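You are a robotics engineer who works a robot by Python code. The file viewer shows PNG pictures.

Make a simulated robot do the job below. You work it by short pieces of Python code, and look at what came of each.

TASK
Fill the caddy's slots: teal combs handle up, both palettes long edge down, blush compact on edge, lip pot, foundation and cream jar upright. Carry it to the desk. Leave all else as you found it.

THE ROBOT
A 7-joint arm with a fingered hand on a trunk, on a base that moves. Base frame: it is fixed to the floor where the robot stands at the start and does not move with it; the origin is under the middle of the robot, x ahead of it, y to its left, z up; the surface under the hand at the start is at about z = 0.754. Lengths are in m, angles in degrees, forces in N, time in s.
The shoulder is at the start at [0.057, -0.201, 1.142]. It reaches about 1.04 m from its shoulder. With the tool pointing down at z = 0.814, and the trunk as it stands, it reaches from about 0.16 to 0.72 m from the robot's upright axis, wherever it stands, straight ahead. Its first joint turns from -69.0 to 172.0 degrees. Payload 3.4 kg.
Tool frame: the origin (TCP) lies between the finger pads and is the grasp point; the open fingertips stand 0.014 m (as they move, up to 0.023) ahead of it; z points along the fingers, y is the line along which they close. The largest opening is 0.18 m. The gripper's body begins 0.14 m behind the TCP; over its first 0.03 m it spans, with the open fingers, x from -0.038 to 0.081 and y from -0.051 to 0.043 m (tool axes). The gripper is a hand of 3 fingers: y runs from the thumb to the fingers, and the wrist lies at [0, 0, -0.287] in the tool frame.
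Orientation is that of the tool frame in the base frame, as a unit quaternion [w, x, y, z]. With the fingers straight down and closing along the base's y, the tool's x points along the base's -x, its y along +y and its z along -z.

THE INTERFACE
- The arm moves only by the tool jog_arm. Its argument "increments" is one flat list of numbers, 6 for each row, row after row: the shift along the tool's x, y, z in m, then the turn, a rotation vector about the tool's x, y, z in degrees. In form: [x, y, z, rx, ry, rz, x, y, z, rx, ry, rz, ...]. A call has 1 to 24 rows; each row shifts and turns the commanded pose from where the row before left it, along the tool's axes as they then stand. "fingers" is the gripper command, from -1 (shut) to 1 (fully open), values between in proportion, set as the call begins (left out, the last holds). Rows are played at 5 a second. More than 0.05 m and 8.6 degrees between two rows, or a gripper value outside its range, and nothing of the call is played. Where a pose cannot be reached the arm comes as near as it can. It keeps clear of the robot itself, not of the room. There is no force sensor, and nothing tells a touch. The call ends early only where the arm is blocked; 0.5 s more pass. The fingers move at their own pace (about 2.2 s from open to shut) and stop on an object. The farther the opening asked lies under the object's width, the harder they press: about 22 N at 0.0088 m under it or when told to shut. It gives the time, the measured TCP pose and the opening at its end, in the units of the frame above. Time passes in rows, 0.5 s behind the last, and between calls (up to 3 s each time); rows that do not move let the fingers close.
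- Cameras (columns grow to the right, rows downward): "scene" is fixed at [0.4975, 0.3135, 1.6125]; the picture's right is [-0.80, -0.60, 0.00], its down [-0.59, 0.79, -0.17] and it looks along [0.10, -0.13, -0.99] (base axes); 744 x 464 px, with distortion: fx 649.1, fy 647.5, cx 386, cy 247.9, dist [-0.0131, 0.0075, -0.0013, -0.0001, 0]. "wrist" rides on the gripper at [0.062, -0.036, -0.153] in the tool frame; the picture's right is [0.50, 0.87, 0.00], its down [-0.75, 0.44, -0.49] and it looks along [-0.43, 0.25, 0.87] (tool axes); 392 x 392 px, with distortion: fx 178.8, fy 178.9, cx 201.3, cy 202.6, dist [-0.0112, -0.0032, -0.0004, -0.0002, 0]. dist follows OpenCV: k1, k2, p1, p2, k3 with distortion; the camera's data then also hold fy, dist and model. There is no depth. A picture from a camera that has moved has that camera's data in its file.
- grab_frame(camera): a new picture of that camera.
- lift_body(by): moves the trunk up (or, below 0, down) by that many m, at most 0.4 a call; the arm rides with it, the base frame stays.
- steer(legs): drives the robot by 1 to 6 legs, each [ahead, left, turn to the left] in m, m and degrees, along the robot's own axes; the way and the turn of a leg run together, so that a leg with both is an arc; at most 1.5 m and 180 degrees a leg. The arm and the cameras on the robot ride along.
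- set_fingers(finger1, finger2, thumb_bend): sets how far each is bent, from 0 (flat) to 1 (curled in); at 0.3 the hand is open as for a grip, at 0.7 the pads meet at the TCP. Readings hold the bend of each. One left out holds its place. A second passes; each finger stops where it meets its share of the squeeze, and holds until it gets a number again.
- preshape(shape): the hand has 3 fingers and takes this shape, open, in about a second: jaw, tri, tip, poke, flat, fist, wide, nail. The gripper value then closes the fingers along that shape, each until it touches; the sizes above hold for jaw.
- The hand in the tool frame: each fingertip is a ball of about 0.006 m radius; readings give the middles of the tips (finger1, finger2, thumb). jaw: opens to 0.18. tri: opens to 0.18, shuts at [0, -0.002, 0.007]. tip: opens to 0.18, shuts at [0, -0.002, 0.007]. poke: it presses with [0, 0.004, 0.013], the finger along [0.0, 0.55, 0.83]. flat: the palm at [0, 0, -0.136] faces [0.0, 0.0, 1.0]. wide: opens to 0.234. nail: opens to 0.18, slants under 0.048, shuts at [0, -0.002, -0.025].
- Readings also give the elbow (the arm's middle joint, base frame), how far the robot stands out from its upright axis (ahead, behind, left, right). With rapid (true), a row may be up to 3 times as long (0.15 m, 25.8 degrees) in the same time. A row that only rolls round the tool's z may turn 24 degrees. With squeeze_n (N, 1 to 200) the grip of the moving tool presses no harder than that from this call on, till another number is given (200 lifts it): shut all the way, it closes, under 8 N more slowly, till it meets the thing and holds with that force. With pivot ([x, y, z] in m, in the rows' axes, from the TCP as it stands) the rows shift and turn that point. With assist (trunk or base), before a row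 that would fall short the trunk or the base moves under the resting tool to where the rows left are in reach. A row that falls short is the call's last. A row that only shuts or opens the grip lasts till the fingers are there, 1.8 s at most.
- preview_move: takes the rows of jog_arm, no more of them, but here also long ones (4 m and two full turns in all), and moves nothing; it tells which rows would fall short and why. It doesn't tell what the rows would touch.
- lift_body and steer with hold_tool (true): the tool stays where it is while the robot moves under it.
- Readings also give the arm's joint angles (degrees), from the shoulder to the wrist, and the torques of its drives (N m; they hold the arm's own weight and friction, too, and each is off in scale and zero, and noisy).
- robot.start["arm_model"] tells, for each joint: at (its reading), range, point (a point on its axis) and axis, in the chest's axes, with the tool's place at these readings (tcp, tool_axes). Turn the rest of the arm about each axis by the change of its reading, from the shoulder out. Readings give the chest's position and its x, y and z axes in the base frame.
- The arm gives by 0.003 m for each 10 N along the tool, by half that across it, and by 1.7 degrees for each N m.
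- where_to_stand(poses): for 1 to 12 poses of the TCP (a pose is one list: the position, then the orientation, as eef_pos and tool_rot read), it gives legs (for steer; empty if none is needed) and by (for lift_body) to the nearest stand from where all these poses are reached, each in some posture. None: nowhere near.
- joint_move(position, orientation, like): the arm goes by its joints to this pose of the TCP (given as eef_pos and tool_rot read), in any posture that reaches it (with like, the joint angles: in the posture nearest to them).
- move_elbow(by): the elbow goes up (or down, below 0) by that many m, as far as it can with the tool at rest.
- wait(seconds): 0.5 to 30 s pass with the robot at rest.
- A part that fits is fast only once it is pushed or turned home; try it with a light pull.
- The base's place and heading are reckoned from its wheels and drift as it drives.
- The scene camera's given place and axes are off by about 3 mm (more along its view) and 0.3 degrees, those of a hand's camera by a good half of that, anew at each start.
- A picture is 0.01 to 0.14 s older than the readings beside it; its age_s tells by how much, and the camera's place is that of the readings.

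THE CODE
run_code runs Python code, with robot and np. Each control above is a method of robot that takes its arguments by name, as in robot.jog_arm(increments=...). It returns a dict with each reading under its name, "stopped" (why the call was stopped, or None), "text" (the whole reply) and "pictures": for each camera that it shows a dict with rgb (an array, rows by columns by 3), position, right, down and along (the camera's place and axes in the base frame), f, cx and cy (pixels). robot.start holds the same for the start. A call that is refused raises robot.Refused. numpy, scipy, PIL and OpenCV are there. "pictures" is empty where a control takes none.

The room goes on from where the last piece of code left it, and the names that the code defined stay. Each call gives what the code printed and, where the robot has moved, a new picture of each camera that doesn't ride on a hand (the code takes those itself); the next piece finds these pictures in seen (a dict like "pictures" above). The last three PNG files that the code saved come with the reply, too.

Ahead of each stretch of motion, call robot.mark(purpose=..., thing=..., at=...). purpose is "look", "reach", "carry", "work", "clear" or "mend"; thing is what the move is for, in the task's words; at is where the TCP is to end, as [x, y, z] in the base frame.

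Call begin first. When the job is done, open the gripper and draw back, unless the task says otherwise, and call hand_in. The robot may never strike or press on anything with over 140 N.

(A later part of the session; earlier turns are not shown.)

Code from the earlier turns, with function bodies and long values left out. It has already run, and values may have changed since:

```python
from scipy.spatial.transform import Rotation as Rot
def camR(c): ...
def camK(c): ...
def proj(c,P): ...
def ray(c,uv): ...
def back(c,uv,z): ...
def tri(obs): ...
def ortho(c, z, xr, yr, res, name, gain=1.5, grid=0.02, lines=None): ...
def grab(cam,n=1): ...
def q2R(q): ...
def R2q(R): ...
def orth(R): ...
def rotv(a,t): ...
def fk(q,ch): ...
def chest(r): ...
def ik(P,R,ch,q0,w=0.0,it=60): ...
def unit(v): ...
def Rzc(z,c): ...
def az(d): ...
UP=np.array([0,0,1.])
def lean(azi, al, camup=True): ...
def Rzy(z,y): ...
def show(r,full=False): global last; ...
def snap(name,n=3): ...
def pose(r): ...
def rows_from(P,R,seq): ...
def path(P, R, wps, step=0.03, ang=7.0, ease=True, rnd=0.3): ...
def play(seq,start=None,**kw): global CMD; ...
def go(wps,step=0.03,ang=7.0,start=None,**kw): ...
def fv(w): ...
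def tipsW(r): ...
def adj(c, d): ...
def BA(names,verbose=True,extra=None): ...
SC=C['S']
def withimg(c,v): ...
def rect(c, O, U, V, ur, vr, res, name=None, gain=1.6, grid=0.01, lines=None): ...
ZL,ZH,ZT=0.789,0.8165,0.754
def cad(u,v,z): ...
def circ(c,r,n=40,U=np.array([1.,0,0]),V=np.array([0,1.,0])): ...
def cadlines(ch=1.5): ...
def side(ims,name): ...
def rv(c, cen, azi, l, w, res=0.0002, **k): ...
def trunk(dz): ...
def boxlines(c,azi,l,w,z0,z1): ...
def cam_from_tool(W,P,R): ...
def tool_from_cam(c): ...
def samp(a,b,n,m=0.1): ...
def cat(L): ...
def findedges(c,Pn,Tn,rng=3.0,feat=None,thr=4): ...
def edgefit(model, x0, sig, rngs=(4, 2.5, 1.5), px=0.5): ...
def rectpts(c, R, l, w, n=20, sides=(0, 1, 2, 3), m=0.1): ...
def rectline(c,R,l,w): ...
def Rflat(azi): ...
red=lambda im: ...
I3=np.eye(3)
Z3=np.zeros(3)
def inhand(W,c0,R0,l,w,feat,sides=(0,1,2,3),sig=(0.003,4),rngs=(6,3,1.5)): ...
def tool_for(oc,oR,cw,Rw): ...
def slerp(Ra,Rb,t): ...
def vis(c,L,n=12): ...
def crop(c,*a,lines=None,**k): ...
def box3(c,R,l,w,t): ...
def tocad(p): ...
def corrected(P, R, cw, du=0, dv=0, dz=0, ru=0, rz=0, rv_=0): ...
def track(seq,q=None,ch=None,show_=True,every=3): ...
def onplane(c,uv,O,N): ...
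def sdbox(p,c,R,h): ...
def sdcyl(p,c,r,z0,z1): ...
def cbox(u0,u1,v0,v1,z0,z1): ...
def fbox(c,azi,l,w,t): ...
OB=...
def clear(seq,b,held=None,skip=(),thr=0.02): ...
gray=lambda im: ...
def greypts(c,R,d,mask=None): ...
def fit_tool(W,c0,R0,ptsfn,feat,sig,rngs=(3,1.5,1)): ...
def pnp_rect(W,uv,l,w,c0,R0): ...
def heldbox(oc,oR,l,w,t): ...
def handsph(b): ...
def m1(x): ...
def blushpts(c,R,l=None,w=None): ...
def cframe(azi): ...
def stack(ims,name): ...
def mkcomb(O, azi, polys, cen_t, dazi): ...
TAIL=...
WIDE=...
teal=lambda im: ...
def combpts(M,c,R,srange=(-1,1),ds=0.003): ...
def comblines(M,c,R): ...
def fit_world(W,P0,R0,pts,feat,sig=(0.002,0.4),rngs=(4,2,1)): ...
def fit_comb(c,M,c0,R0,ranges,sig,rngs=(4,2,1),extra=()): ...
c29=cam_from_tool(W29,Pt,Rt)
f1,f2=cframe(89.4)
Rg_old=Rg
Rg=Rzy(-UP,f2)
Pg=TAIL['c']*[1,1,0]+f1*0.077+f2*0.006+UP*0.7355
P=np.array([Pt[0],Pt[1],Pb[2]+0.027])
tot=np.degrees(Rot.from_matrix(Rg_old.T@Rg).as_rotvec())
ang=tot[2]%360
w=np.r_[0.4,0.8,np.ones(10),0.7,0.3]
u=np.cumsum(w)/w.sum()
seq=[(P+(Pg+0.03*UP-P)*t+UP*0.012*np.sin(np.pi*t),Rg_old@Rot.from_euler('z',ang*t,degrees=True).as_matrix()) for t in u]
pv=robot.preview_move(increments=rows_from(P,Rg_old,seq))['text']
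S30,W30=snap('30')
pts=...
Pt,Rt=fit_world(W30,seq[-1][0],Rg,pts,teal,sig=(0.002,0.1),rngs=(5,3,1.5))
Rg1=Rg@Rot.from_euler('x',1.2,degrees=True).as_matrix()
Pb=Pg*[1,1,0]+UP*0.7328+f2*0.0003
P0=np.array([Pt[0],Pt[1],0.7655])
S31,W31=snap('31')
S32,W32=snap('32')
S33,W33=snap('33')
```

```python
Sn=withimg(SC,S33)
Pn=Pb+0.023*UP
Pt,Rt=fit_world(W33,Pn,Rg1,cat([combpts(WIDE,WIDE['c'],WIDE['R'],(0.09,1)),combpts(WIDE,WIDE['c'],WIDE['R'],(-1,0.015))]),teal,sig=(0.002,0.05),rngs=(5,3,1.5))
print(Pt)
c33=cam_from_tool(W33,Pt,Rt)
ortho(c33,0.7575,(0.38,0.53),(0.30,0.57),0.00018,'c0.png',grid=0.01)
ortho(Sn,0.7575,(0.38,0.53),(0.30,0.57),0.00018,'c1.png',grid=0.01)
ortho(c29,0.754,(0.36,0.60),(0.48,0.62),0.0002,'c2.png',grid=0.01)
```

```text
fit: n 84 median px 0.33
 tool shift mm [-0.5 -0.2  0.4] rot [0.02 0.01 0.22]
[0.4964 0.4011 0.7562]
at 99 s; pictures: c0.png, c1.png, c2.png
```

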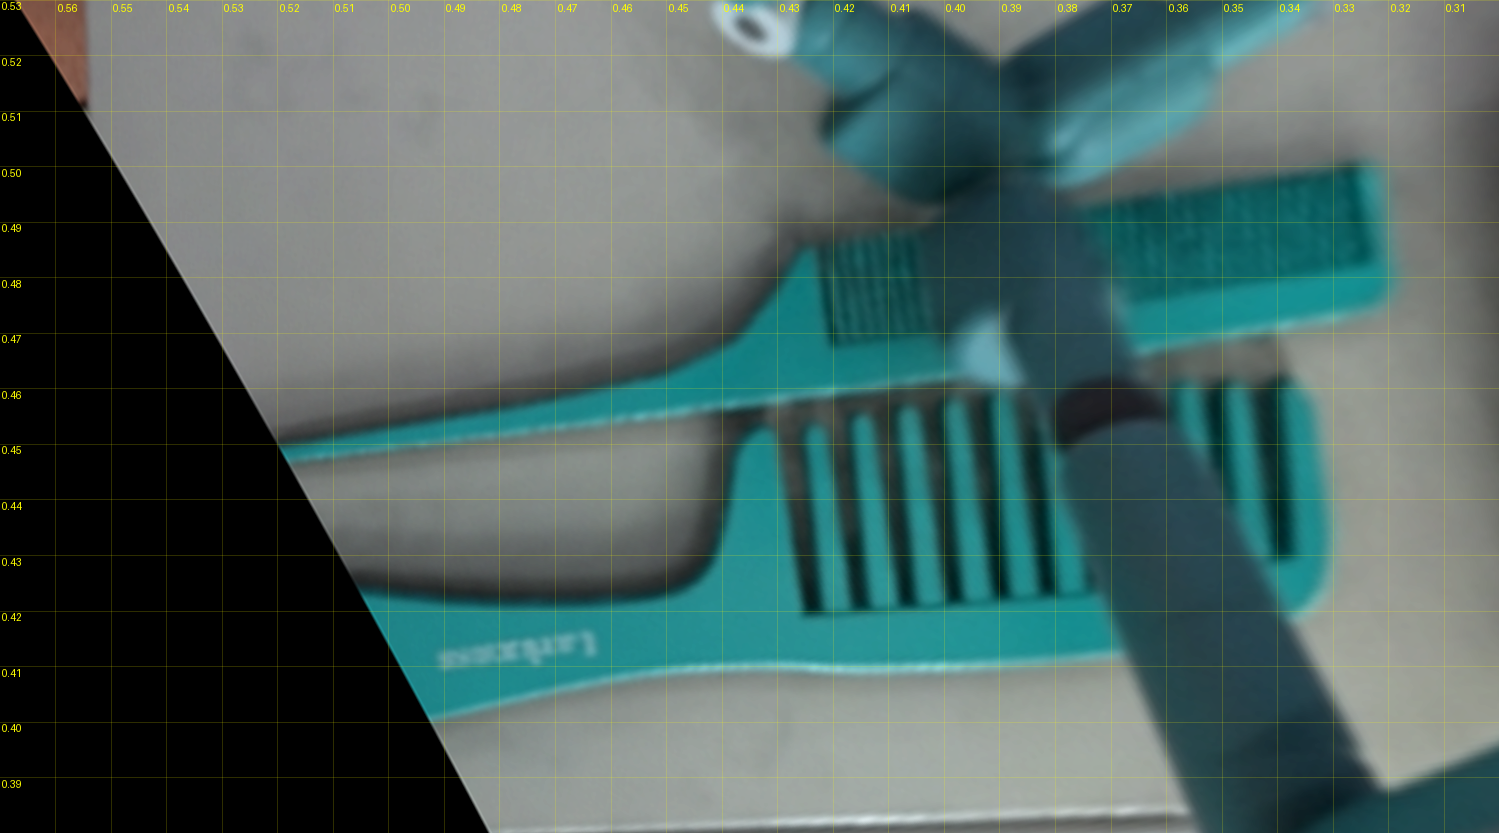

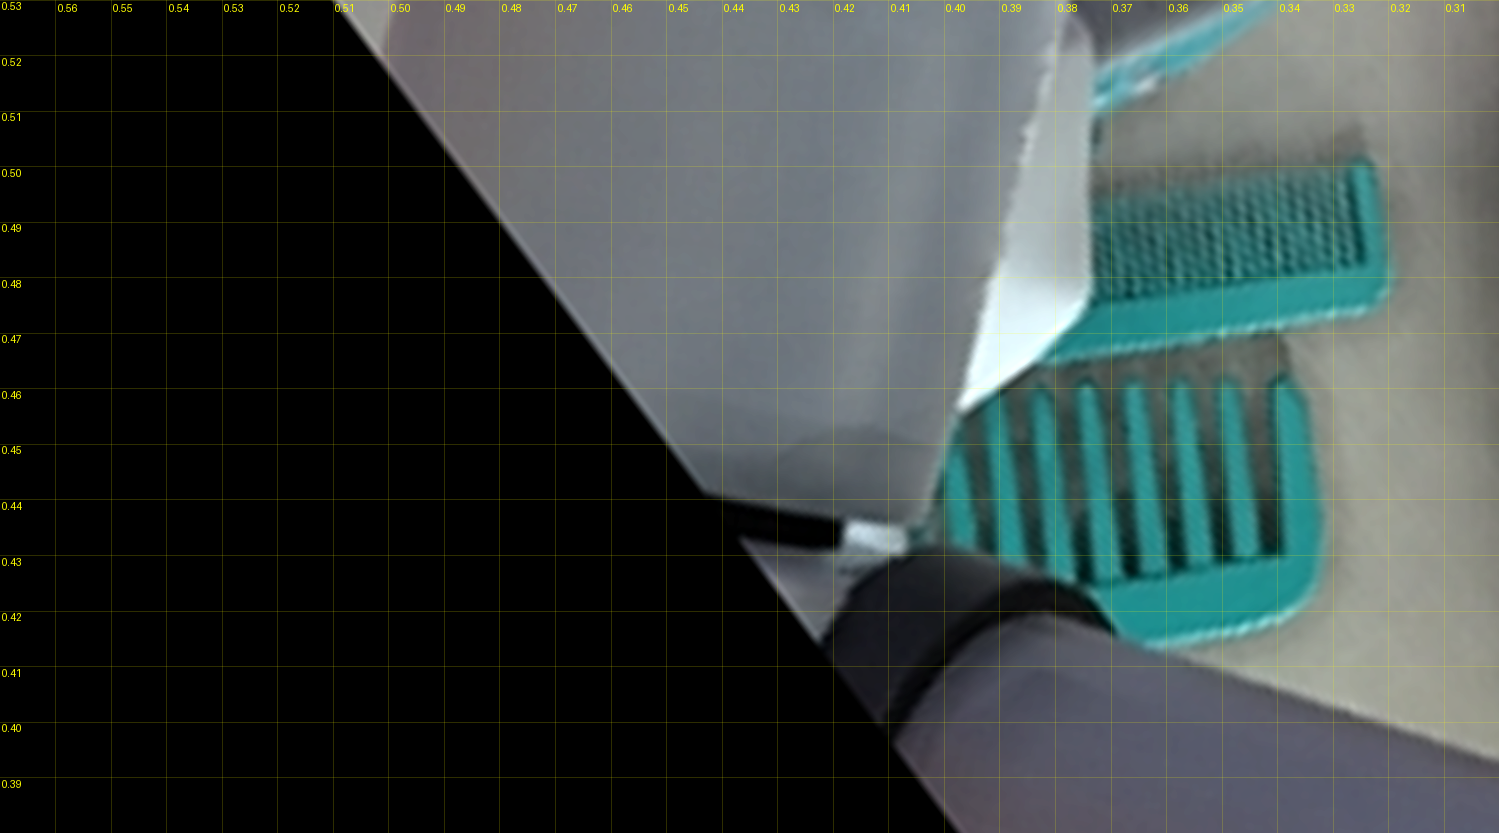

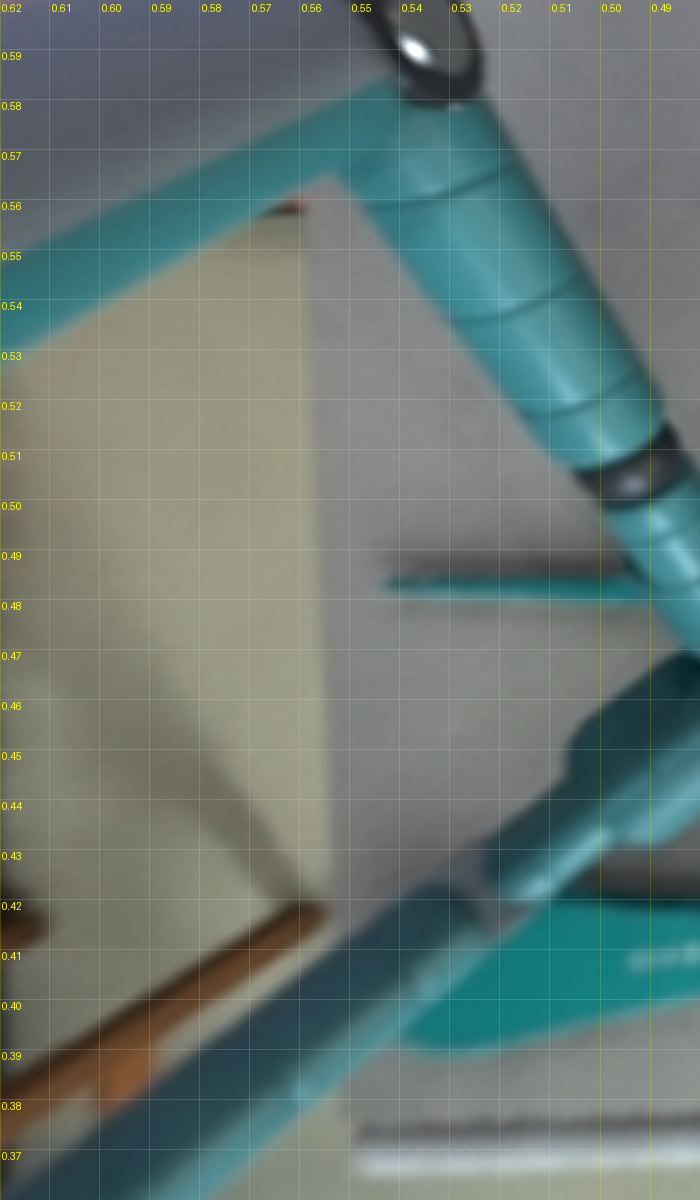

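```python
f1,f2=cframe(98.6)
TAIL['c']=np.array([0.4875,0.3205,0.7572]);TAIL['R']=np.c_[f2,f1,UP]
Rd0=Rzy(-UP,f2);Pd0=TAIL['c']*[1,1,0]+f1*0.070+f2*0.002+UP*0.738
g1,g2=cframe(92.0)
cT=np.array([0.505,0.5565,0])-g1*0.112
Rd1=Rzy(-UP,g2);Pd1=cT+g1*0.070+g2*0.002+UP*0.738
print(Pd0,Pd1)
robot.mark(purpose='mend',thing='teal tail comb',at=[float(x) for x in Pd1])
P=np.array([Pt[0],Pt[1],0.7558])
r=play([(P+(Pd0+0.014*UP-P)*0.5+0.002*UP,slerp(Rg1,Rd0,0.45)),(Pd0+0.014*UP,slerp(Rg1,Rd0,0.9)),(Pd0+0.008*UP,Rd0),(Pd0+0.003*UP,Rd0),(Pd0,Rd0)],start=(P,Rg1),fingers=fv(0.010),squeeze_n=10)
print(last['joint torques'])
S34,W34=snap('34')
Pm=Pd0+(Pd1-Pd0)*np.array([0.75,0.45,0]);Rm=slerp(Rd0,Rd1,0.7)
r=go([(Pm,Rm)],start=(Pd0,Rd0),step=0.012)
print(last['joint torques'])
S35,W35=snap('35')
side([crop(W34,110,0,320,290,4,None,gain=1.8),crop(W35,110,0,320,290,4,None,gain=1.8)],'c1.png')
```

```text
[0.479 0.39  0.738] [0.5085 0.5146 0.738 ]
t 100.1 pos [0.4834, 0.3893, 0.7387] q [-0.001, 0.653, 0.757, 0.001] w 0.0102 stopped None
  joints [91.0, 20.1, -121.7, 97.0, 84.2, -58.3, 70.3] elbow [0.3241, 0.1158, 1.219] base [-0.0745, 0.4254, -0.1]
  bend [0.73, 0.73, 0.48] tips [[0.0104, 0.0058, -0.0241], [-0.01, 0.0061, -0.0252], [-0.0002, -0.0107, -0.0247]]
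  err mm [ 4.4 -0.7  0.7] deg [ 0.16  0.01 -0.16] rows 5
[25.08, -1.39, 9.61, -1.44, -0.41, 0.27, -0.01]
t 102.1 pos [0.5052, 0.4474, 0.7393] q [-0.002, 0.682, 0.731, 0.0] w 0.0103 stopped None
  joints [89.0, 11.7, -118.9, 87.1, 88.1, -60.3, 72.5] elbow [0.3347, 0.1729, 1.203] base [-0.0745, 0.4254, -0.1]
  bend [0.73, 0.73, 0.48] tips [[0.0104, 0.0058, -0.0241], [-0.01, 0.0061, -0.0252], [-0.0002, -0.0107, -0.0247]]
  err mm [4.1 1.3 1.3] deg [ 0.16  0.17 -0.01] rows 7
[25.45, -1.77, 9.54, -1.92, -0.4, 0.31, 0.11]
at 102 s; pictures: scene, c1.png
```

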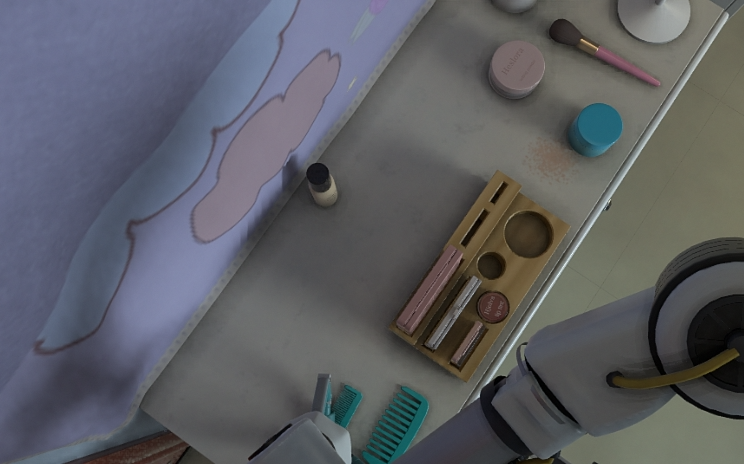

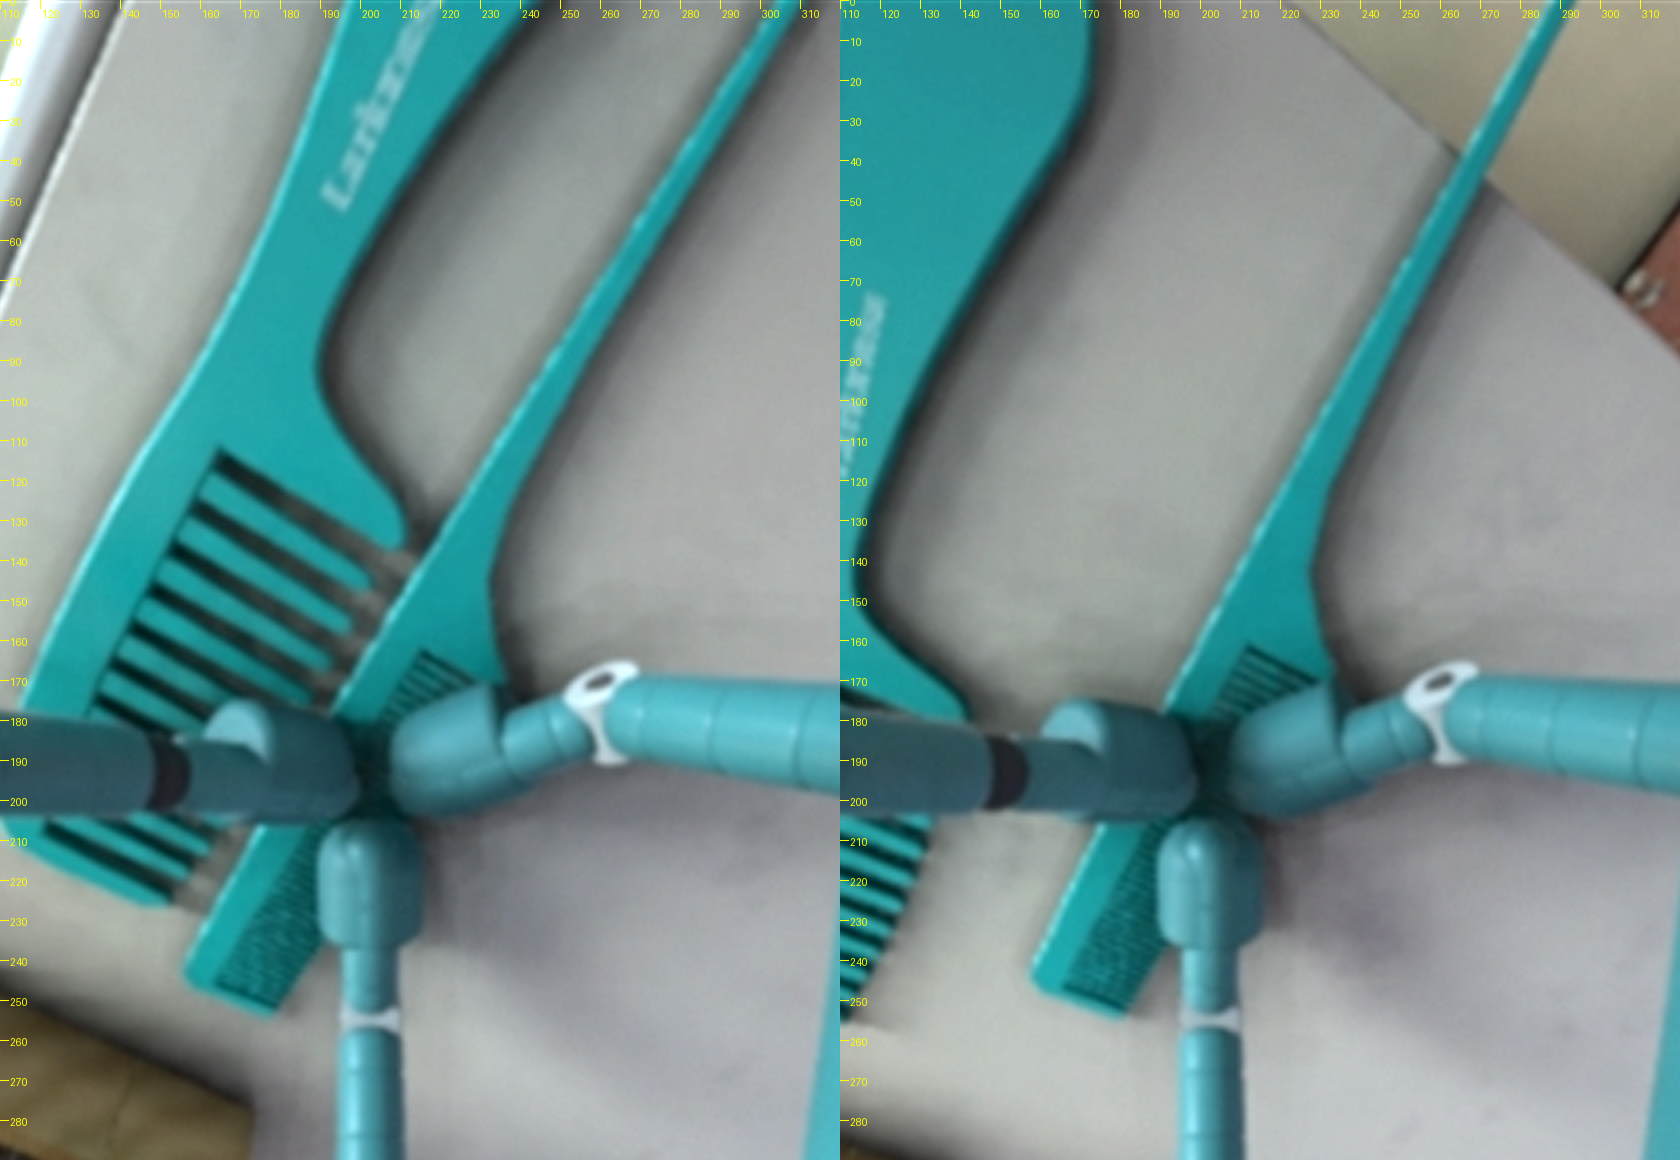

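```python
c35=cam_from_tool(W35,Pm+0.0012*UP,Rm)
E=back(c35,[(224,0),(261,36),(275,50),(320,92)],ZT);print(E)
cor=back(c35,(212.3,160.5),0.7575);tip=back(c35,(290,0),0.757);end=back(c35,(164,246),0.7575);print(cor,tip,end)
ax=unit(cor-end);print('azimuth',np.degrees(np.arctan2(ax[1],ax[0])),'edge at s=',102.5+(E[1:3].mean(0)-cor)@ax*1000)
s_edge=102.5+(E[1:3].mean(0)-cor)@ax*1000
Pd1=Pm+az(91)*(s_edge-111)/1000
r=go([(Pd1,Rm)],start=(Pm,Rm),step=0.013)
S36,W36=snap('36')
crop(W36,110,0,392,290,4.5,'c1.png',gain=1.8)
```

```text
[[0.4439 0.5535 0.754 ]
 [0.471  0.5534 0.754 ]
 [0.4824 0.5533 0.754 ]
 [0.5227 0.5544 0.754 ]]
[0.4896 0.4779 0.7575] [0.4735 0.5724 0.757 ] [0.4999 0.3805 0.7575]
azimuth 96.00962958303657 edge at s= 178.85550976968955
t 104.1 pos [0.5029, 0.513, 0.74] q [-0.002, 0.683, 0.731, 0.0] w 0.01 stopped None
  joints [87.5, 3.5, -117.1, 80.2, 89.8, -62.2, 73.9] elbow [0.3358, 0.2299, 1.1951] base [-0.0745, 0.4254, -0.1]
  bend [0.73, 0.73, 0.48] tips [[0.0104, 0.0058, -0.0241], [-0.01, 0.0061, -0.0252], [-0.0002, -0.0107, -0.0247]]
  err mm [ 3.  -0.9  2. ] deg [ 0.16  0.17 -0.09] rows 7
at 104 s; pictures: scene, c1.png
```

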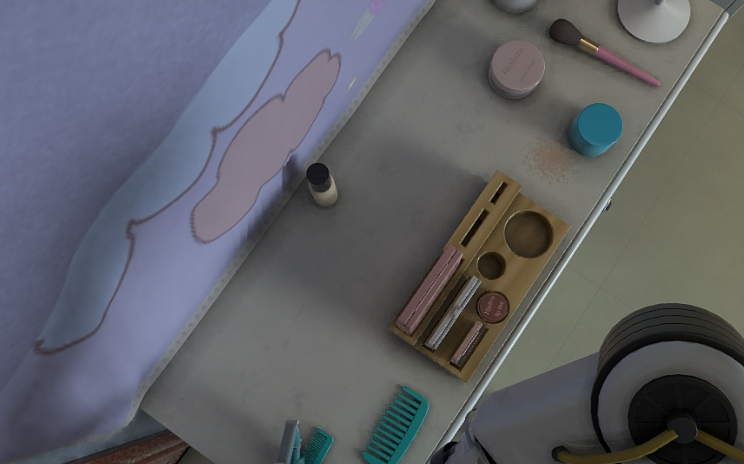

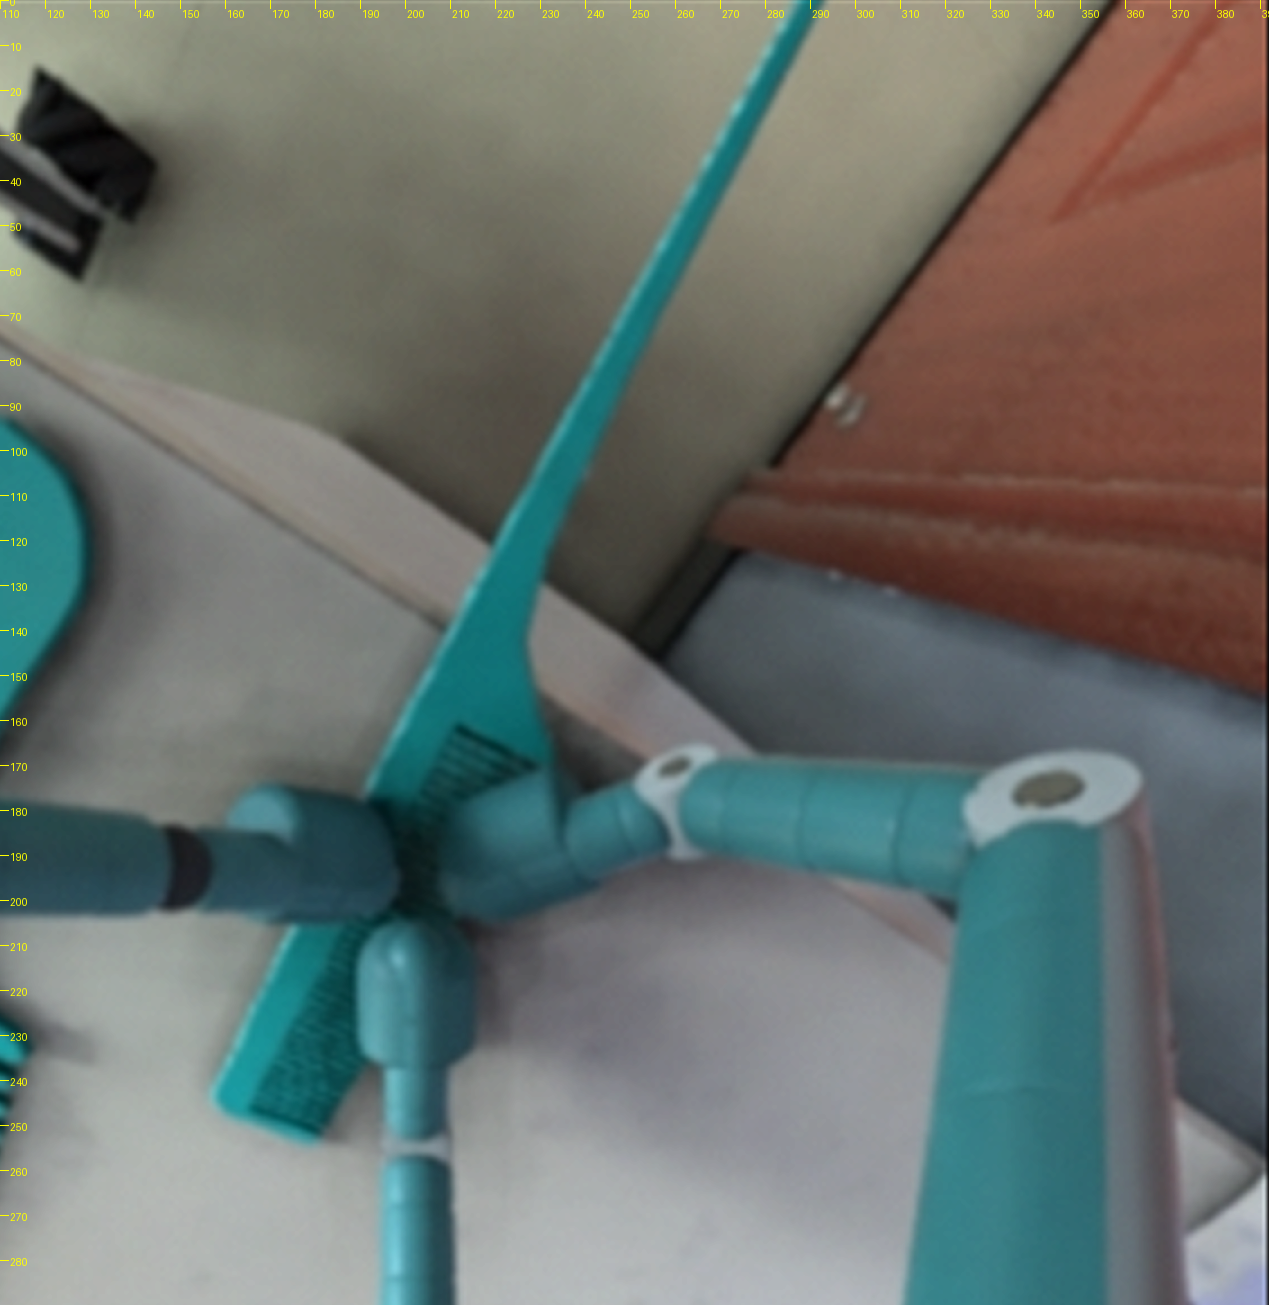

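```python
c36=cam_from_tool(W36,Pd1+0.0014*UP,Rm)
f1,f2=cframe(96.0);cor=back(c36,(212.3,161),0.7575)
c0=cor-f1*0.1022+f2*0.0048;R0=np.c_[f2,f1,UP]
TAIL['c'],TAIL['R']=fit_comb(c36,TAIL,c0,R0,[(0,0.03),(0.098,1)],[.002,.002,.0005,.05,.05,2],rngs=(3,2,1))
f2,f1=TAIL['R'][:,0]*[1,1,0],TAIL['R'][:,1]*[1,1,0];print(TAIL['c'],np.degrees(np.arctan2(f1[1],f1[0])))
L0,L1=TAIL['L'][0],TAIL['L'][1]
def tail_edges(s): return np.interp(s,L0[2:,1],L0[2:,0]),np.interp(s,L1[::-1,1],L1[::-1,0])
print([(s,np.round(tail_edges(s),4)) for s in(0.123,0.128,0.14,0.151,0.157)])
sp=tail_edges(0.14)[0];te=(tail_edges(0.128)[1]+tail_edges(0.151)[1])/2
rc=(te-sp+0.0124)/1.5
e1,e2=cframe(np.degrees(np.arctan2(f1[1],f1[0]))+2.5)
Rg=Rzy(-UP,e2);Pg=TAIL['c']*[1,1,0]+f1*0.140+f2*(sp-0.0062+rc+0.0008)+UP*0.7638;print(Pg,rc)
robot.mark(purpose='reach',thing='teal tail comb',at=[float(x) for x in Pg])
r=go([(Pd1+0.02*UP,Rm),(Pg+0.022*UP,Rg)],start=(Pd1,Rm),step=0.018)
r=robot.set_fingers(finger1=0.635,finger2=0.635,thumb_bend=0.635);show(r)
S37,W37=snap('37')
Pt,Rt=fit_world(W37,Pg+0.022*UP,Rg,cat([combpts(TAIL,TAIL['c'],TAIL['R'],(0,0.11)),combpts(TAIL,TAIL['c'],TAIL['R'],(0.15,1))]),teal,sig=(0.002,0.05),rngs=(4,2,1))
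crop(cam_from_tool(W37,Pt,Rt),110,80,310,290,6,'c1.png',gain=1.8,lines=comblines(TAIL,TAIL['c'],TAIL['R']),pts=np.array(last['fingertips'])@Rg.T+Pg)
print((np.array(last['fingertips'])@Rg.T+Pg-TAIL['c'])@TAIL['R'])
```

```text
fit: n 85 median px 0.23
 comb shift mm [ 1.5 -0.4 -5.1] rot [-0.01 -0.    0.8 ]
[0.5056 0.4439 0.7524] 96.79795495864116
[(0.123, array([-0.0133, -0.0026])), (0.128, array([-0.0131, -0.0042])), (0.14, array([-0.0128, -0.0058])), (0.151, array([-0.0125, -0.0063])), (0.157, array([-0.0123, -0.0066]))]
[0.4842 0.5824 0.7638] 0.01333550738064867
t 106.0 pos [0.4889, 0.5825, 0.7859] q [0.003, 0.65, 0.76, 0.0] w 0.0102 stopped None
  joints [89.6, -3.7, -113.2, 77.4, 92.3, -67.2, 72.1] elbow [0.3371, 0.2773, 1.2136] base [-0.0745, 0.4254, -0.1]
  bend [0.73, 0.73, 0.48] tips [[0.0104, 0.0058, -0.0241], [-0.01, 0.0061, -0.0252], [-0.0002, -0.0107, -0.0247]]
  err mm [4.7 0.1 0.1] deg [-0.22 -0.26 -0.38] rows 7
t 107.6 pos [0.4889, 0.5827, 0.7861] q [0.003, 0.65, 0.76, 0.0] w 0.0 stopped None
  joints [89.6, -3.6, -113.2, 77.5, 92.3, -67.1, 72.2] elbow [0.3339, 0.2778, 1.2137] base [-0.0745, 0.4254, -0.1]
  bend [0.73, 0.73, 0.57] tips [[0.0054, 0.0025, -0.0132], [-0.0048, 0.0024, -0.0137], [0.0004, -0.0054, -0.0118]]
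fit: n 108 median px 0.2
 tool shift mm [ 4.1  1.2 -5.7] rot [ 0.01  0.   -0.3 ]
[[-0.0026  0.1455  0.0246]
 [-0.0023  0.1353  0.0251]
 [-0.0103  0.1402  0.0232]]
at 108 s; pictures: scene, c1.png
```

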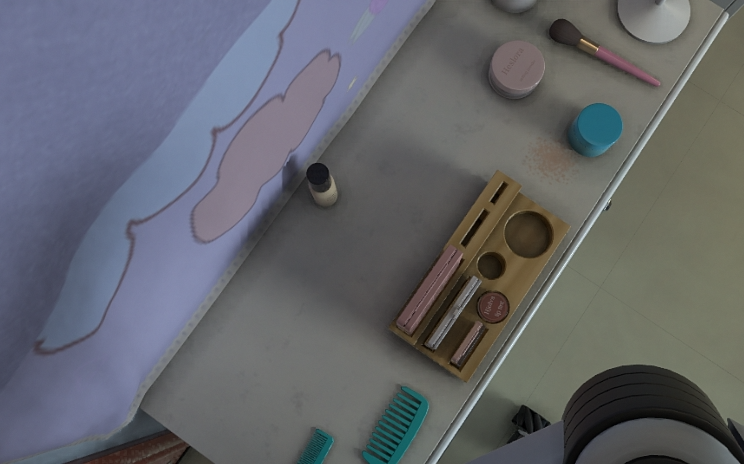

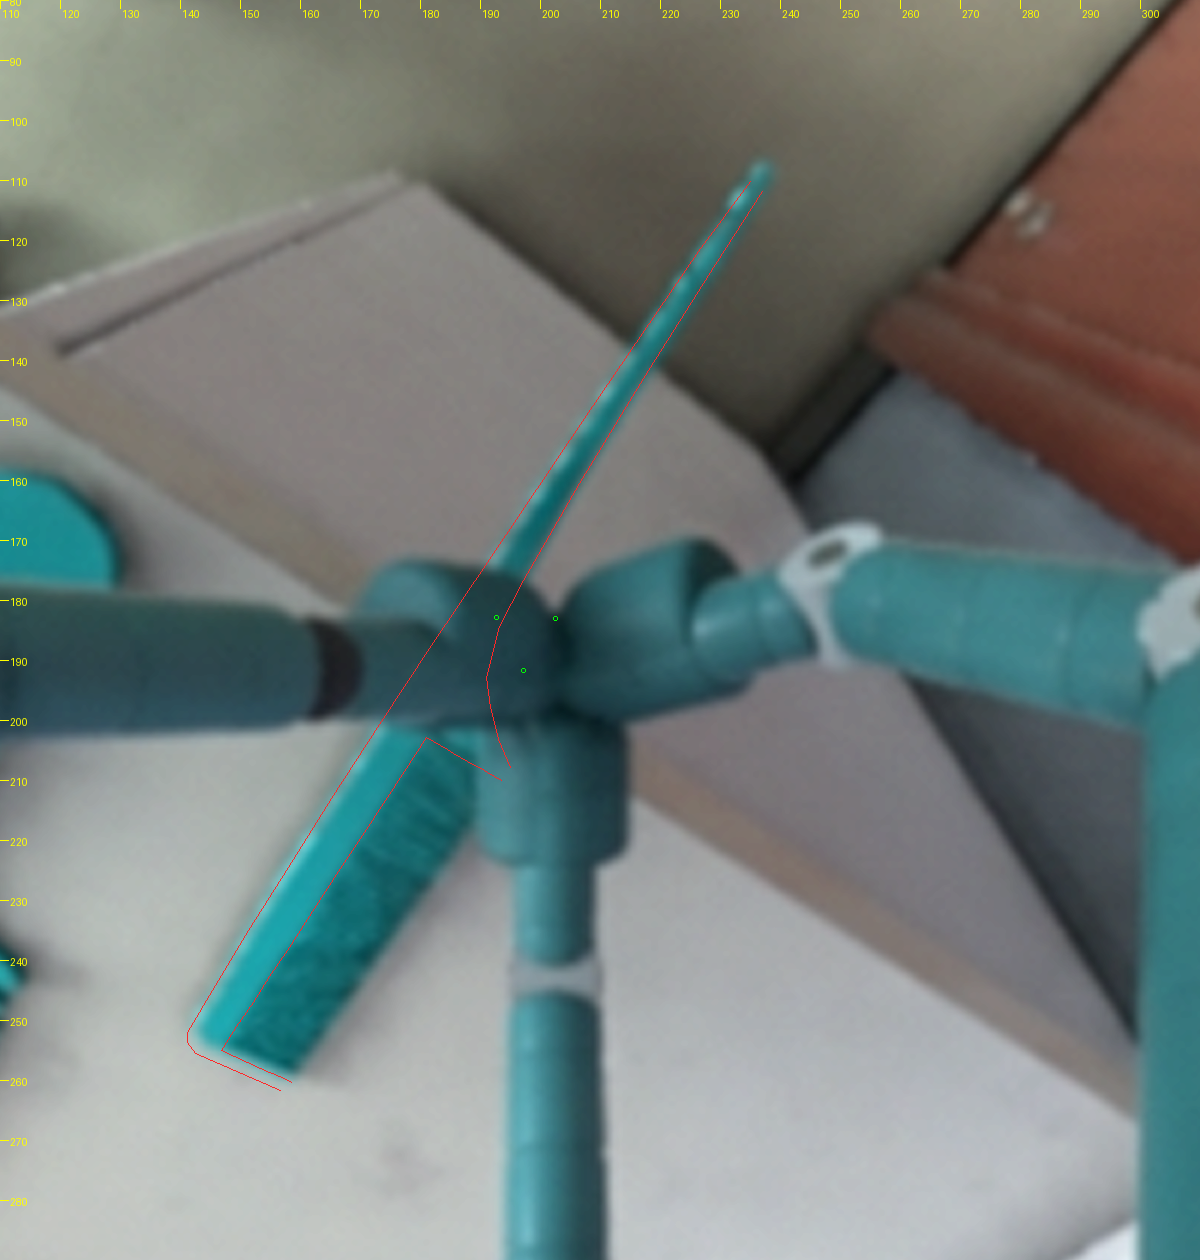

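```python
r=robot.preshape(shape='jaw');show(r)
Pq=Pg+0.022*UP
r=play([(Pq,Rg)],start=(Pq,Rg),fingers=fv(0.029),squeeze_n=10)
if abs(last['gripper_width']-0.029)>0.003: r=robot.wait(seconds=0.5);show(r)
S38,W38=snap('38')
crop(cam_from_tool(W38,Z3,I3),110,80,310,290,6,'c1.png',gain=1.8,pts=np.array(last['fingertips']))
```

```text
t 108.5 pos [0.4888, 0.5828, 0.786] q [0.003, 0.65, 0.76, 0.0] w 0.1774 stopped None
  joints [89.6, -3.6, -113.2, 77.5, 92.3, -67.1, 72.2] elbow [0.3339, 0.2778, 1.2137] base [-0.0745, 0.4254, -0.1]
  bend [0.31, 0.31, 0.31] tips [[0.0818, 0.0474, 0.0068], [-0.0818, 0.0468, 0.0076], [0.0008, -0.0959, 0.0071]]
t 111.2 pos [0.4889, 0.5828, 0.786] q [0.003, 0.65, 0.76, 0.0] w 0.0286 stopped None
  joints [89.6, -3.6, -113.2, 77.5, 92.3, -67.1, 72.2] elbow [0.3339, 0.2778, 1.2137] base [-0.0745, 0.4254, -0.1]
  bend [0.64, 0.64, 0.64] tips [[0.017, 0.0099, 0.0073], [-0.0178, 0.0105, 0.0067], [0.0003, -0.0208, 0.0069]]
  err mm [4.7 0.4 0.2] deg [-0.22 -0.26 -0.38] rows 1
at 111 s; pictures: scene, c1.png
```

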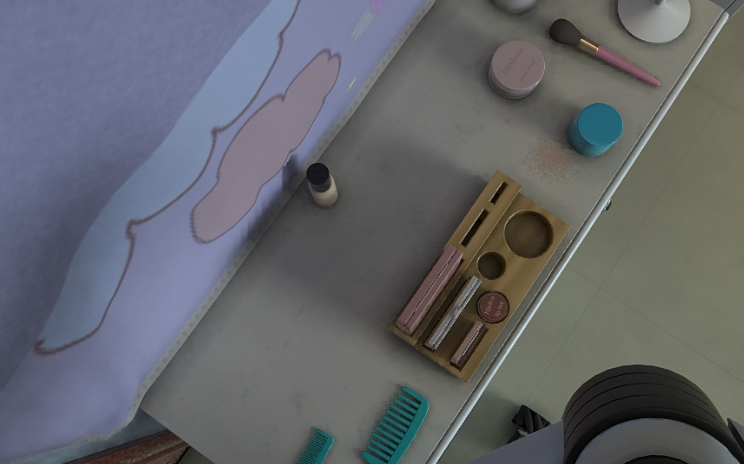

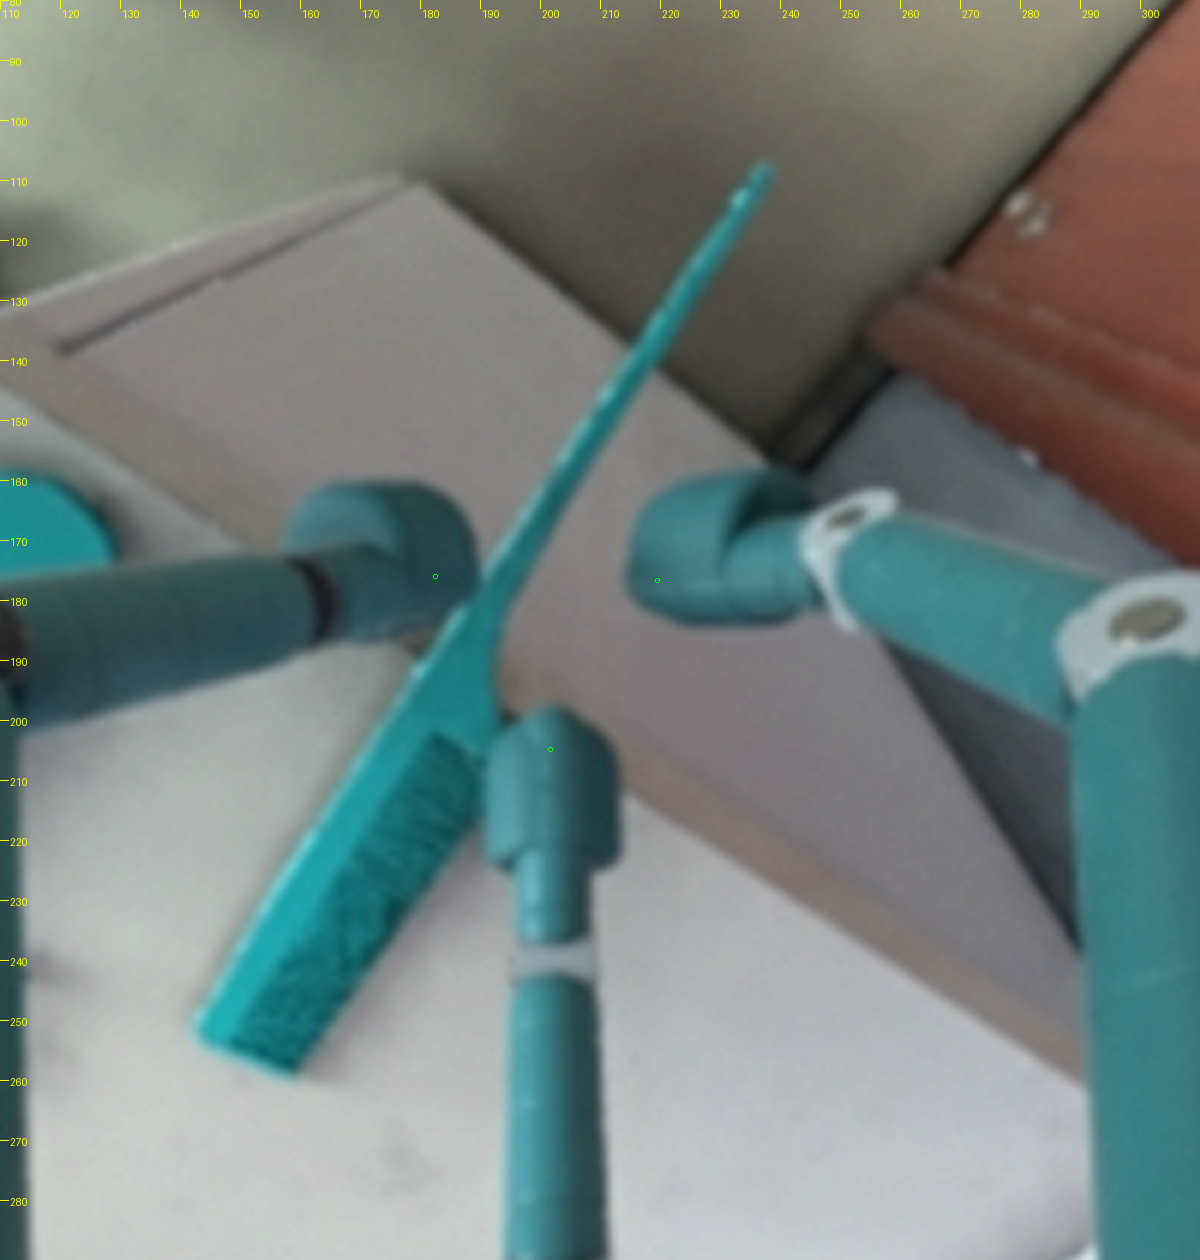

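```python
import inspect
print(OB.keys())
S,W=snap('s39')
crop(W,120,80,280,280,6,'w39c.png',grid=10)
```

```text
dict_keys(['table', 'wall', 'hi', 'low', 'pink', 'lip', 'fou', 'jar', 'powder', 'greyin', 'blushin'])
at 111 s; pictures: w39c.png
```

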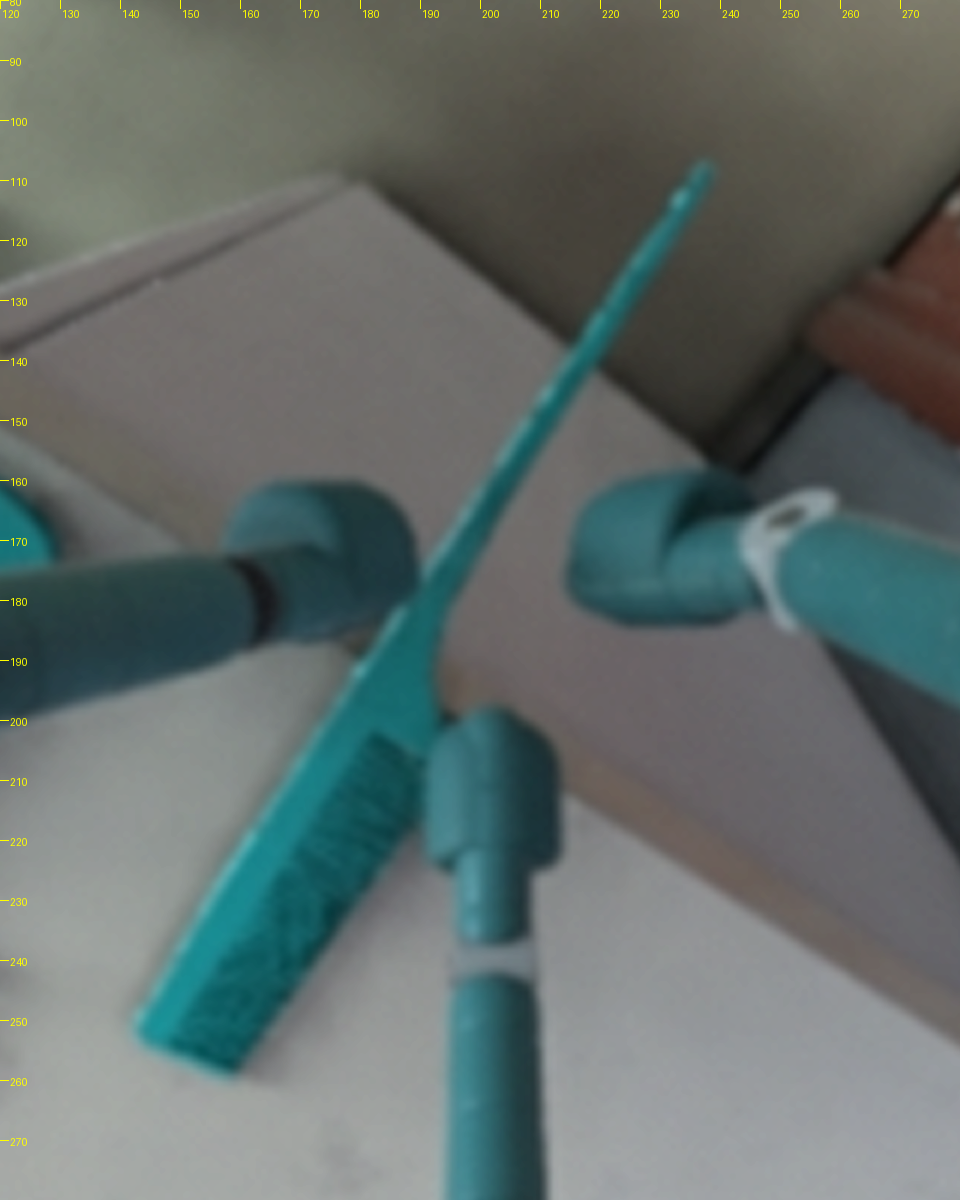

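```python
ct=cam_from_tool(W,Z3,I3)
for zt in (0.026,0.029,0.032):
    pp=back(ct,[[237.5,107],[182.5,202.3],[143,252],[158.5,259]],zt)
    print(zt,(pp*1000).round(1).tolist(), 'len',np.linalg.norm(pp[0]-pp[2]).round(4))
X=np.array([1.,0,0]);Y=np.array([0,1.,0])
zt=0.029
tips=np.array(last['fingertips']);print(tips)
I=rect(ct,UP*zt,X,Y,(-0.15,0.09),(-0.04,0.04),0.0002,'w39r.png',lines=[circ([t[0],t[1],zt],0.0062) for t in tips])
print(last['eef_pos'],last['tool_rot'], tool_from_cam(W))
SS=withimg(SC,S)
ortho(SS,0.757,(0.38,0.6),(0.28,0.6),0.0003,'s39o.png',grid=0.01)
```

```text
0.026 [[74.7, -6.4, 26.0], [-35.6, -4.8, 26.0], [-132.0, -16.4, 26.0], [-133.7, 7.2, 26.0]] len 0.2069
0.029 [[74.9, -5.9, 29.0], [-37.3, -4.3, 29.0], [-135.2, -16.0, 29.0], [-137.0, 7.9, 29.0]] len 0.2104
0.032 [[75.1, -5.4, 32.0], [-38.9, -3.8, 32.0], [-138.5, -15.7, 32.0], [-140.3, 8.7, 32.0]] len 0.2139
[[ 0.017   0.0099  0.0073]
 [-0.0178  0.0105  0.0067]
 [ 0.0003 -0.0208  0.0069]]
[0.4889, 0.5828, 0.786] [0.003, 0.65, 0.76, 0.0] (array([0.4881, 0.5857, 0.7872]), array([[-0.1584,  0.9874,  0.0065],
       [ 0.9874,  0.1584,  0.0011],
       [ 0.0001,  0.0066, -1.    ]]))
at 111 s; pictures: w39r.png, s39o.png
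```

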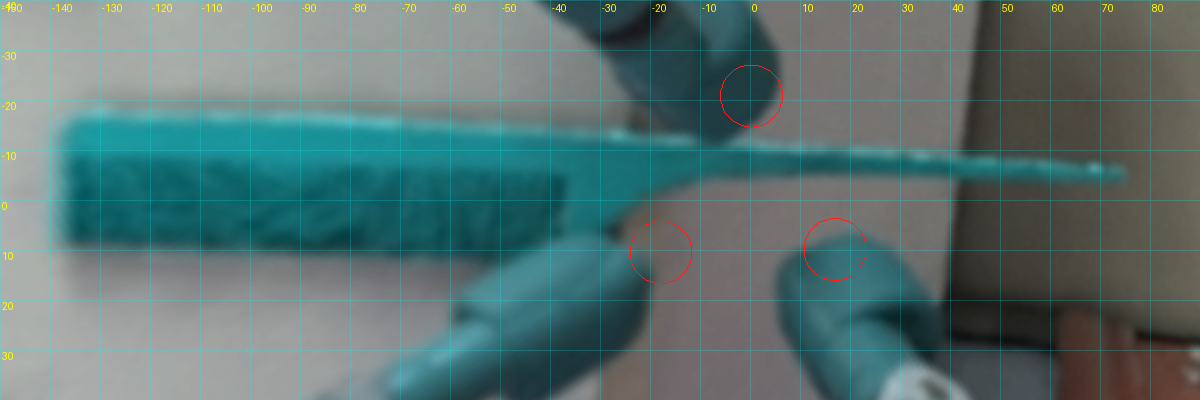

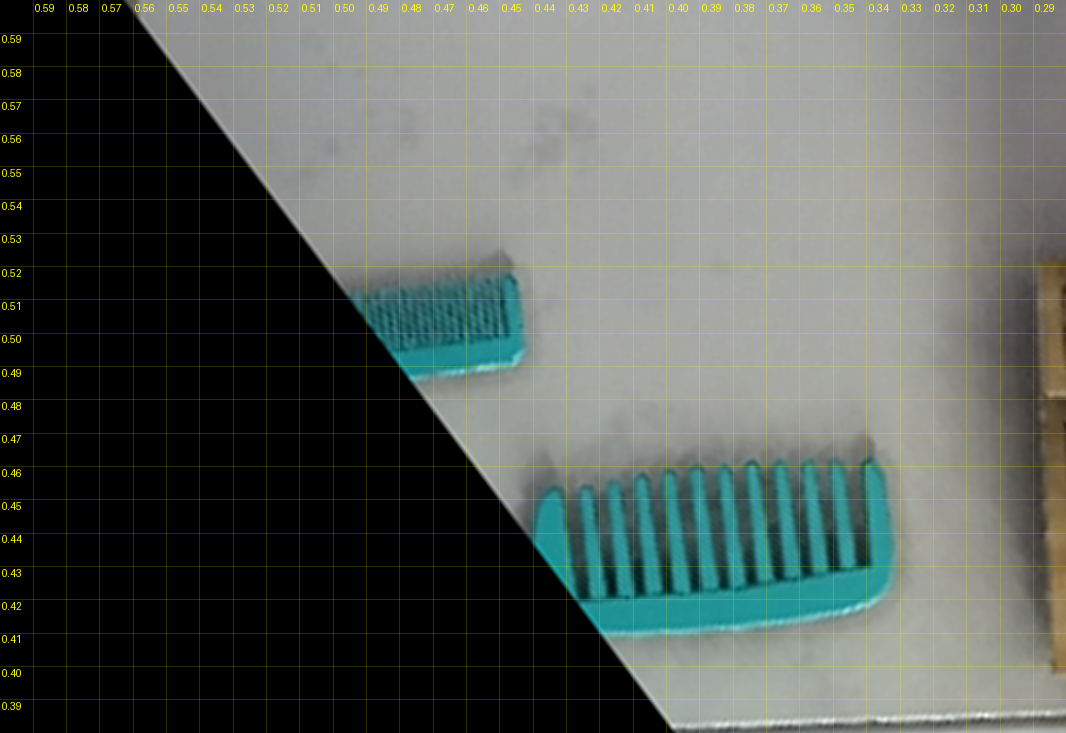

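```python
P0,R0=pose(last)
robot.mark(purpose='reach',thing='teal tail comb',at=[0.4835,0.5835,0.7635])
inc=[0.001,-0.003,0.004,0,0,0, 0.0005,-0.002,0.008,0,0,0, 0,0,0.007,0,0,0, 0,0,0.0035,0,0,0]
r=robot.jog_arm(increments=inc);show(r)
S,W=snap('s40')
ct=cam_from_tool(W,Z3,I3);tips=np.array(last['fingertips'])
zt=0.006
rect(ct,UP*zt,X,Y,(-0.15,0.09),(-0.04,0.04),0.0002,'w40r.png',lines=[circ([t[0],t[1],zt],0.0062) for t in tips])
for zt in (0.003,0.006,0.009):
    pass
crop(W,120,80,280,280,5,'w40c.png',grid=10)
```

```text
t 112.6 pos [0.4825, 0.5841, 0.7631] q [0.003, 0.65, 0.76, 0.0] w 0.029 stopped None
  joints [87.5, -4.1, -114.3, 76.9, 90.5, -65.8, 72.9] elbow [0.3353, 0.2776, 1.1999] base [-0.0745, 0.4254, -0.1]
  bend [0.64, 0.64, 0.64] tips [[0.0178, 0.01, 0.0066], [-0.0178, 0.0105, 0.0067], [0.0003, -0.0208, 0.0069]]
at 113 s; pictures: scene, w40r.png, w40c.png
```

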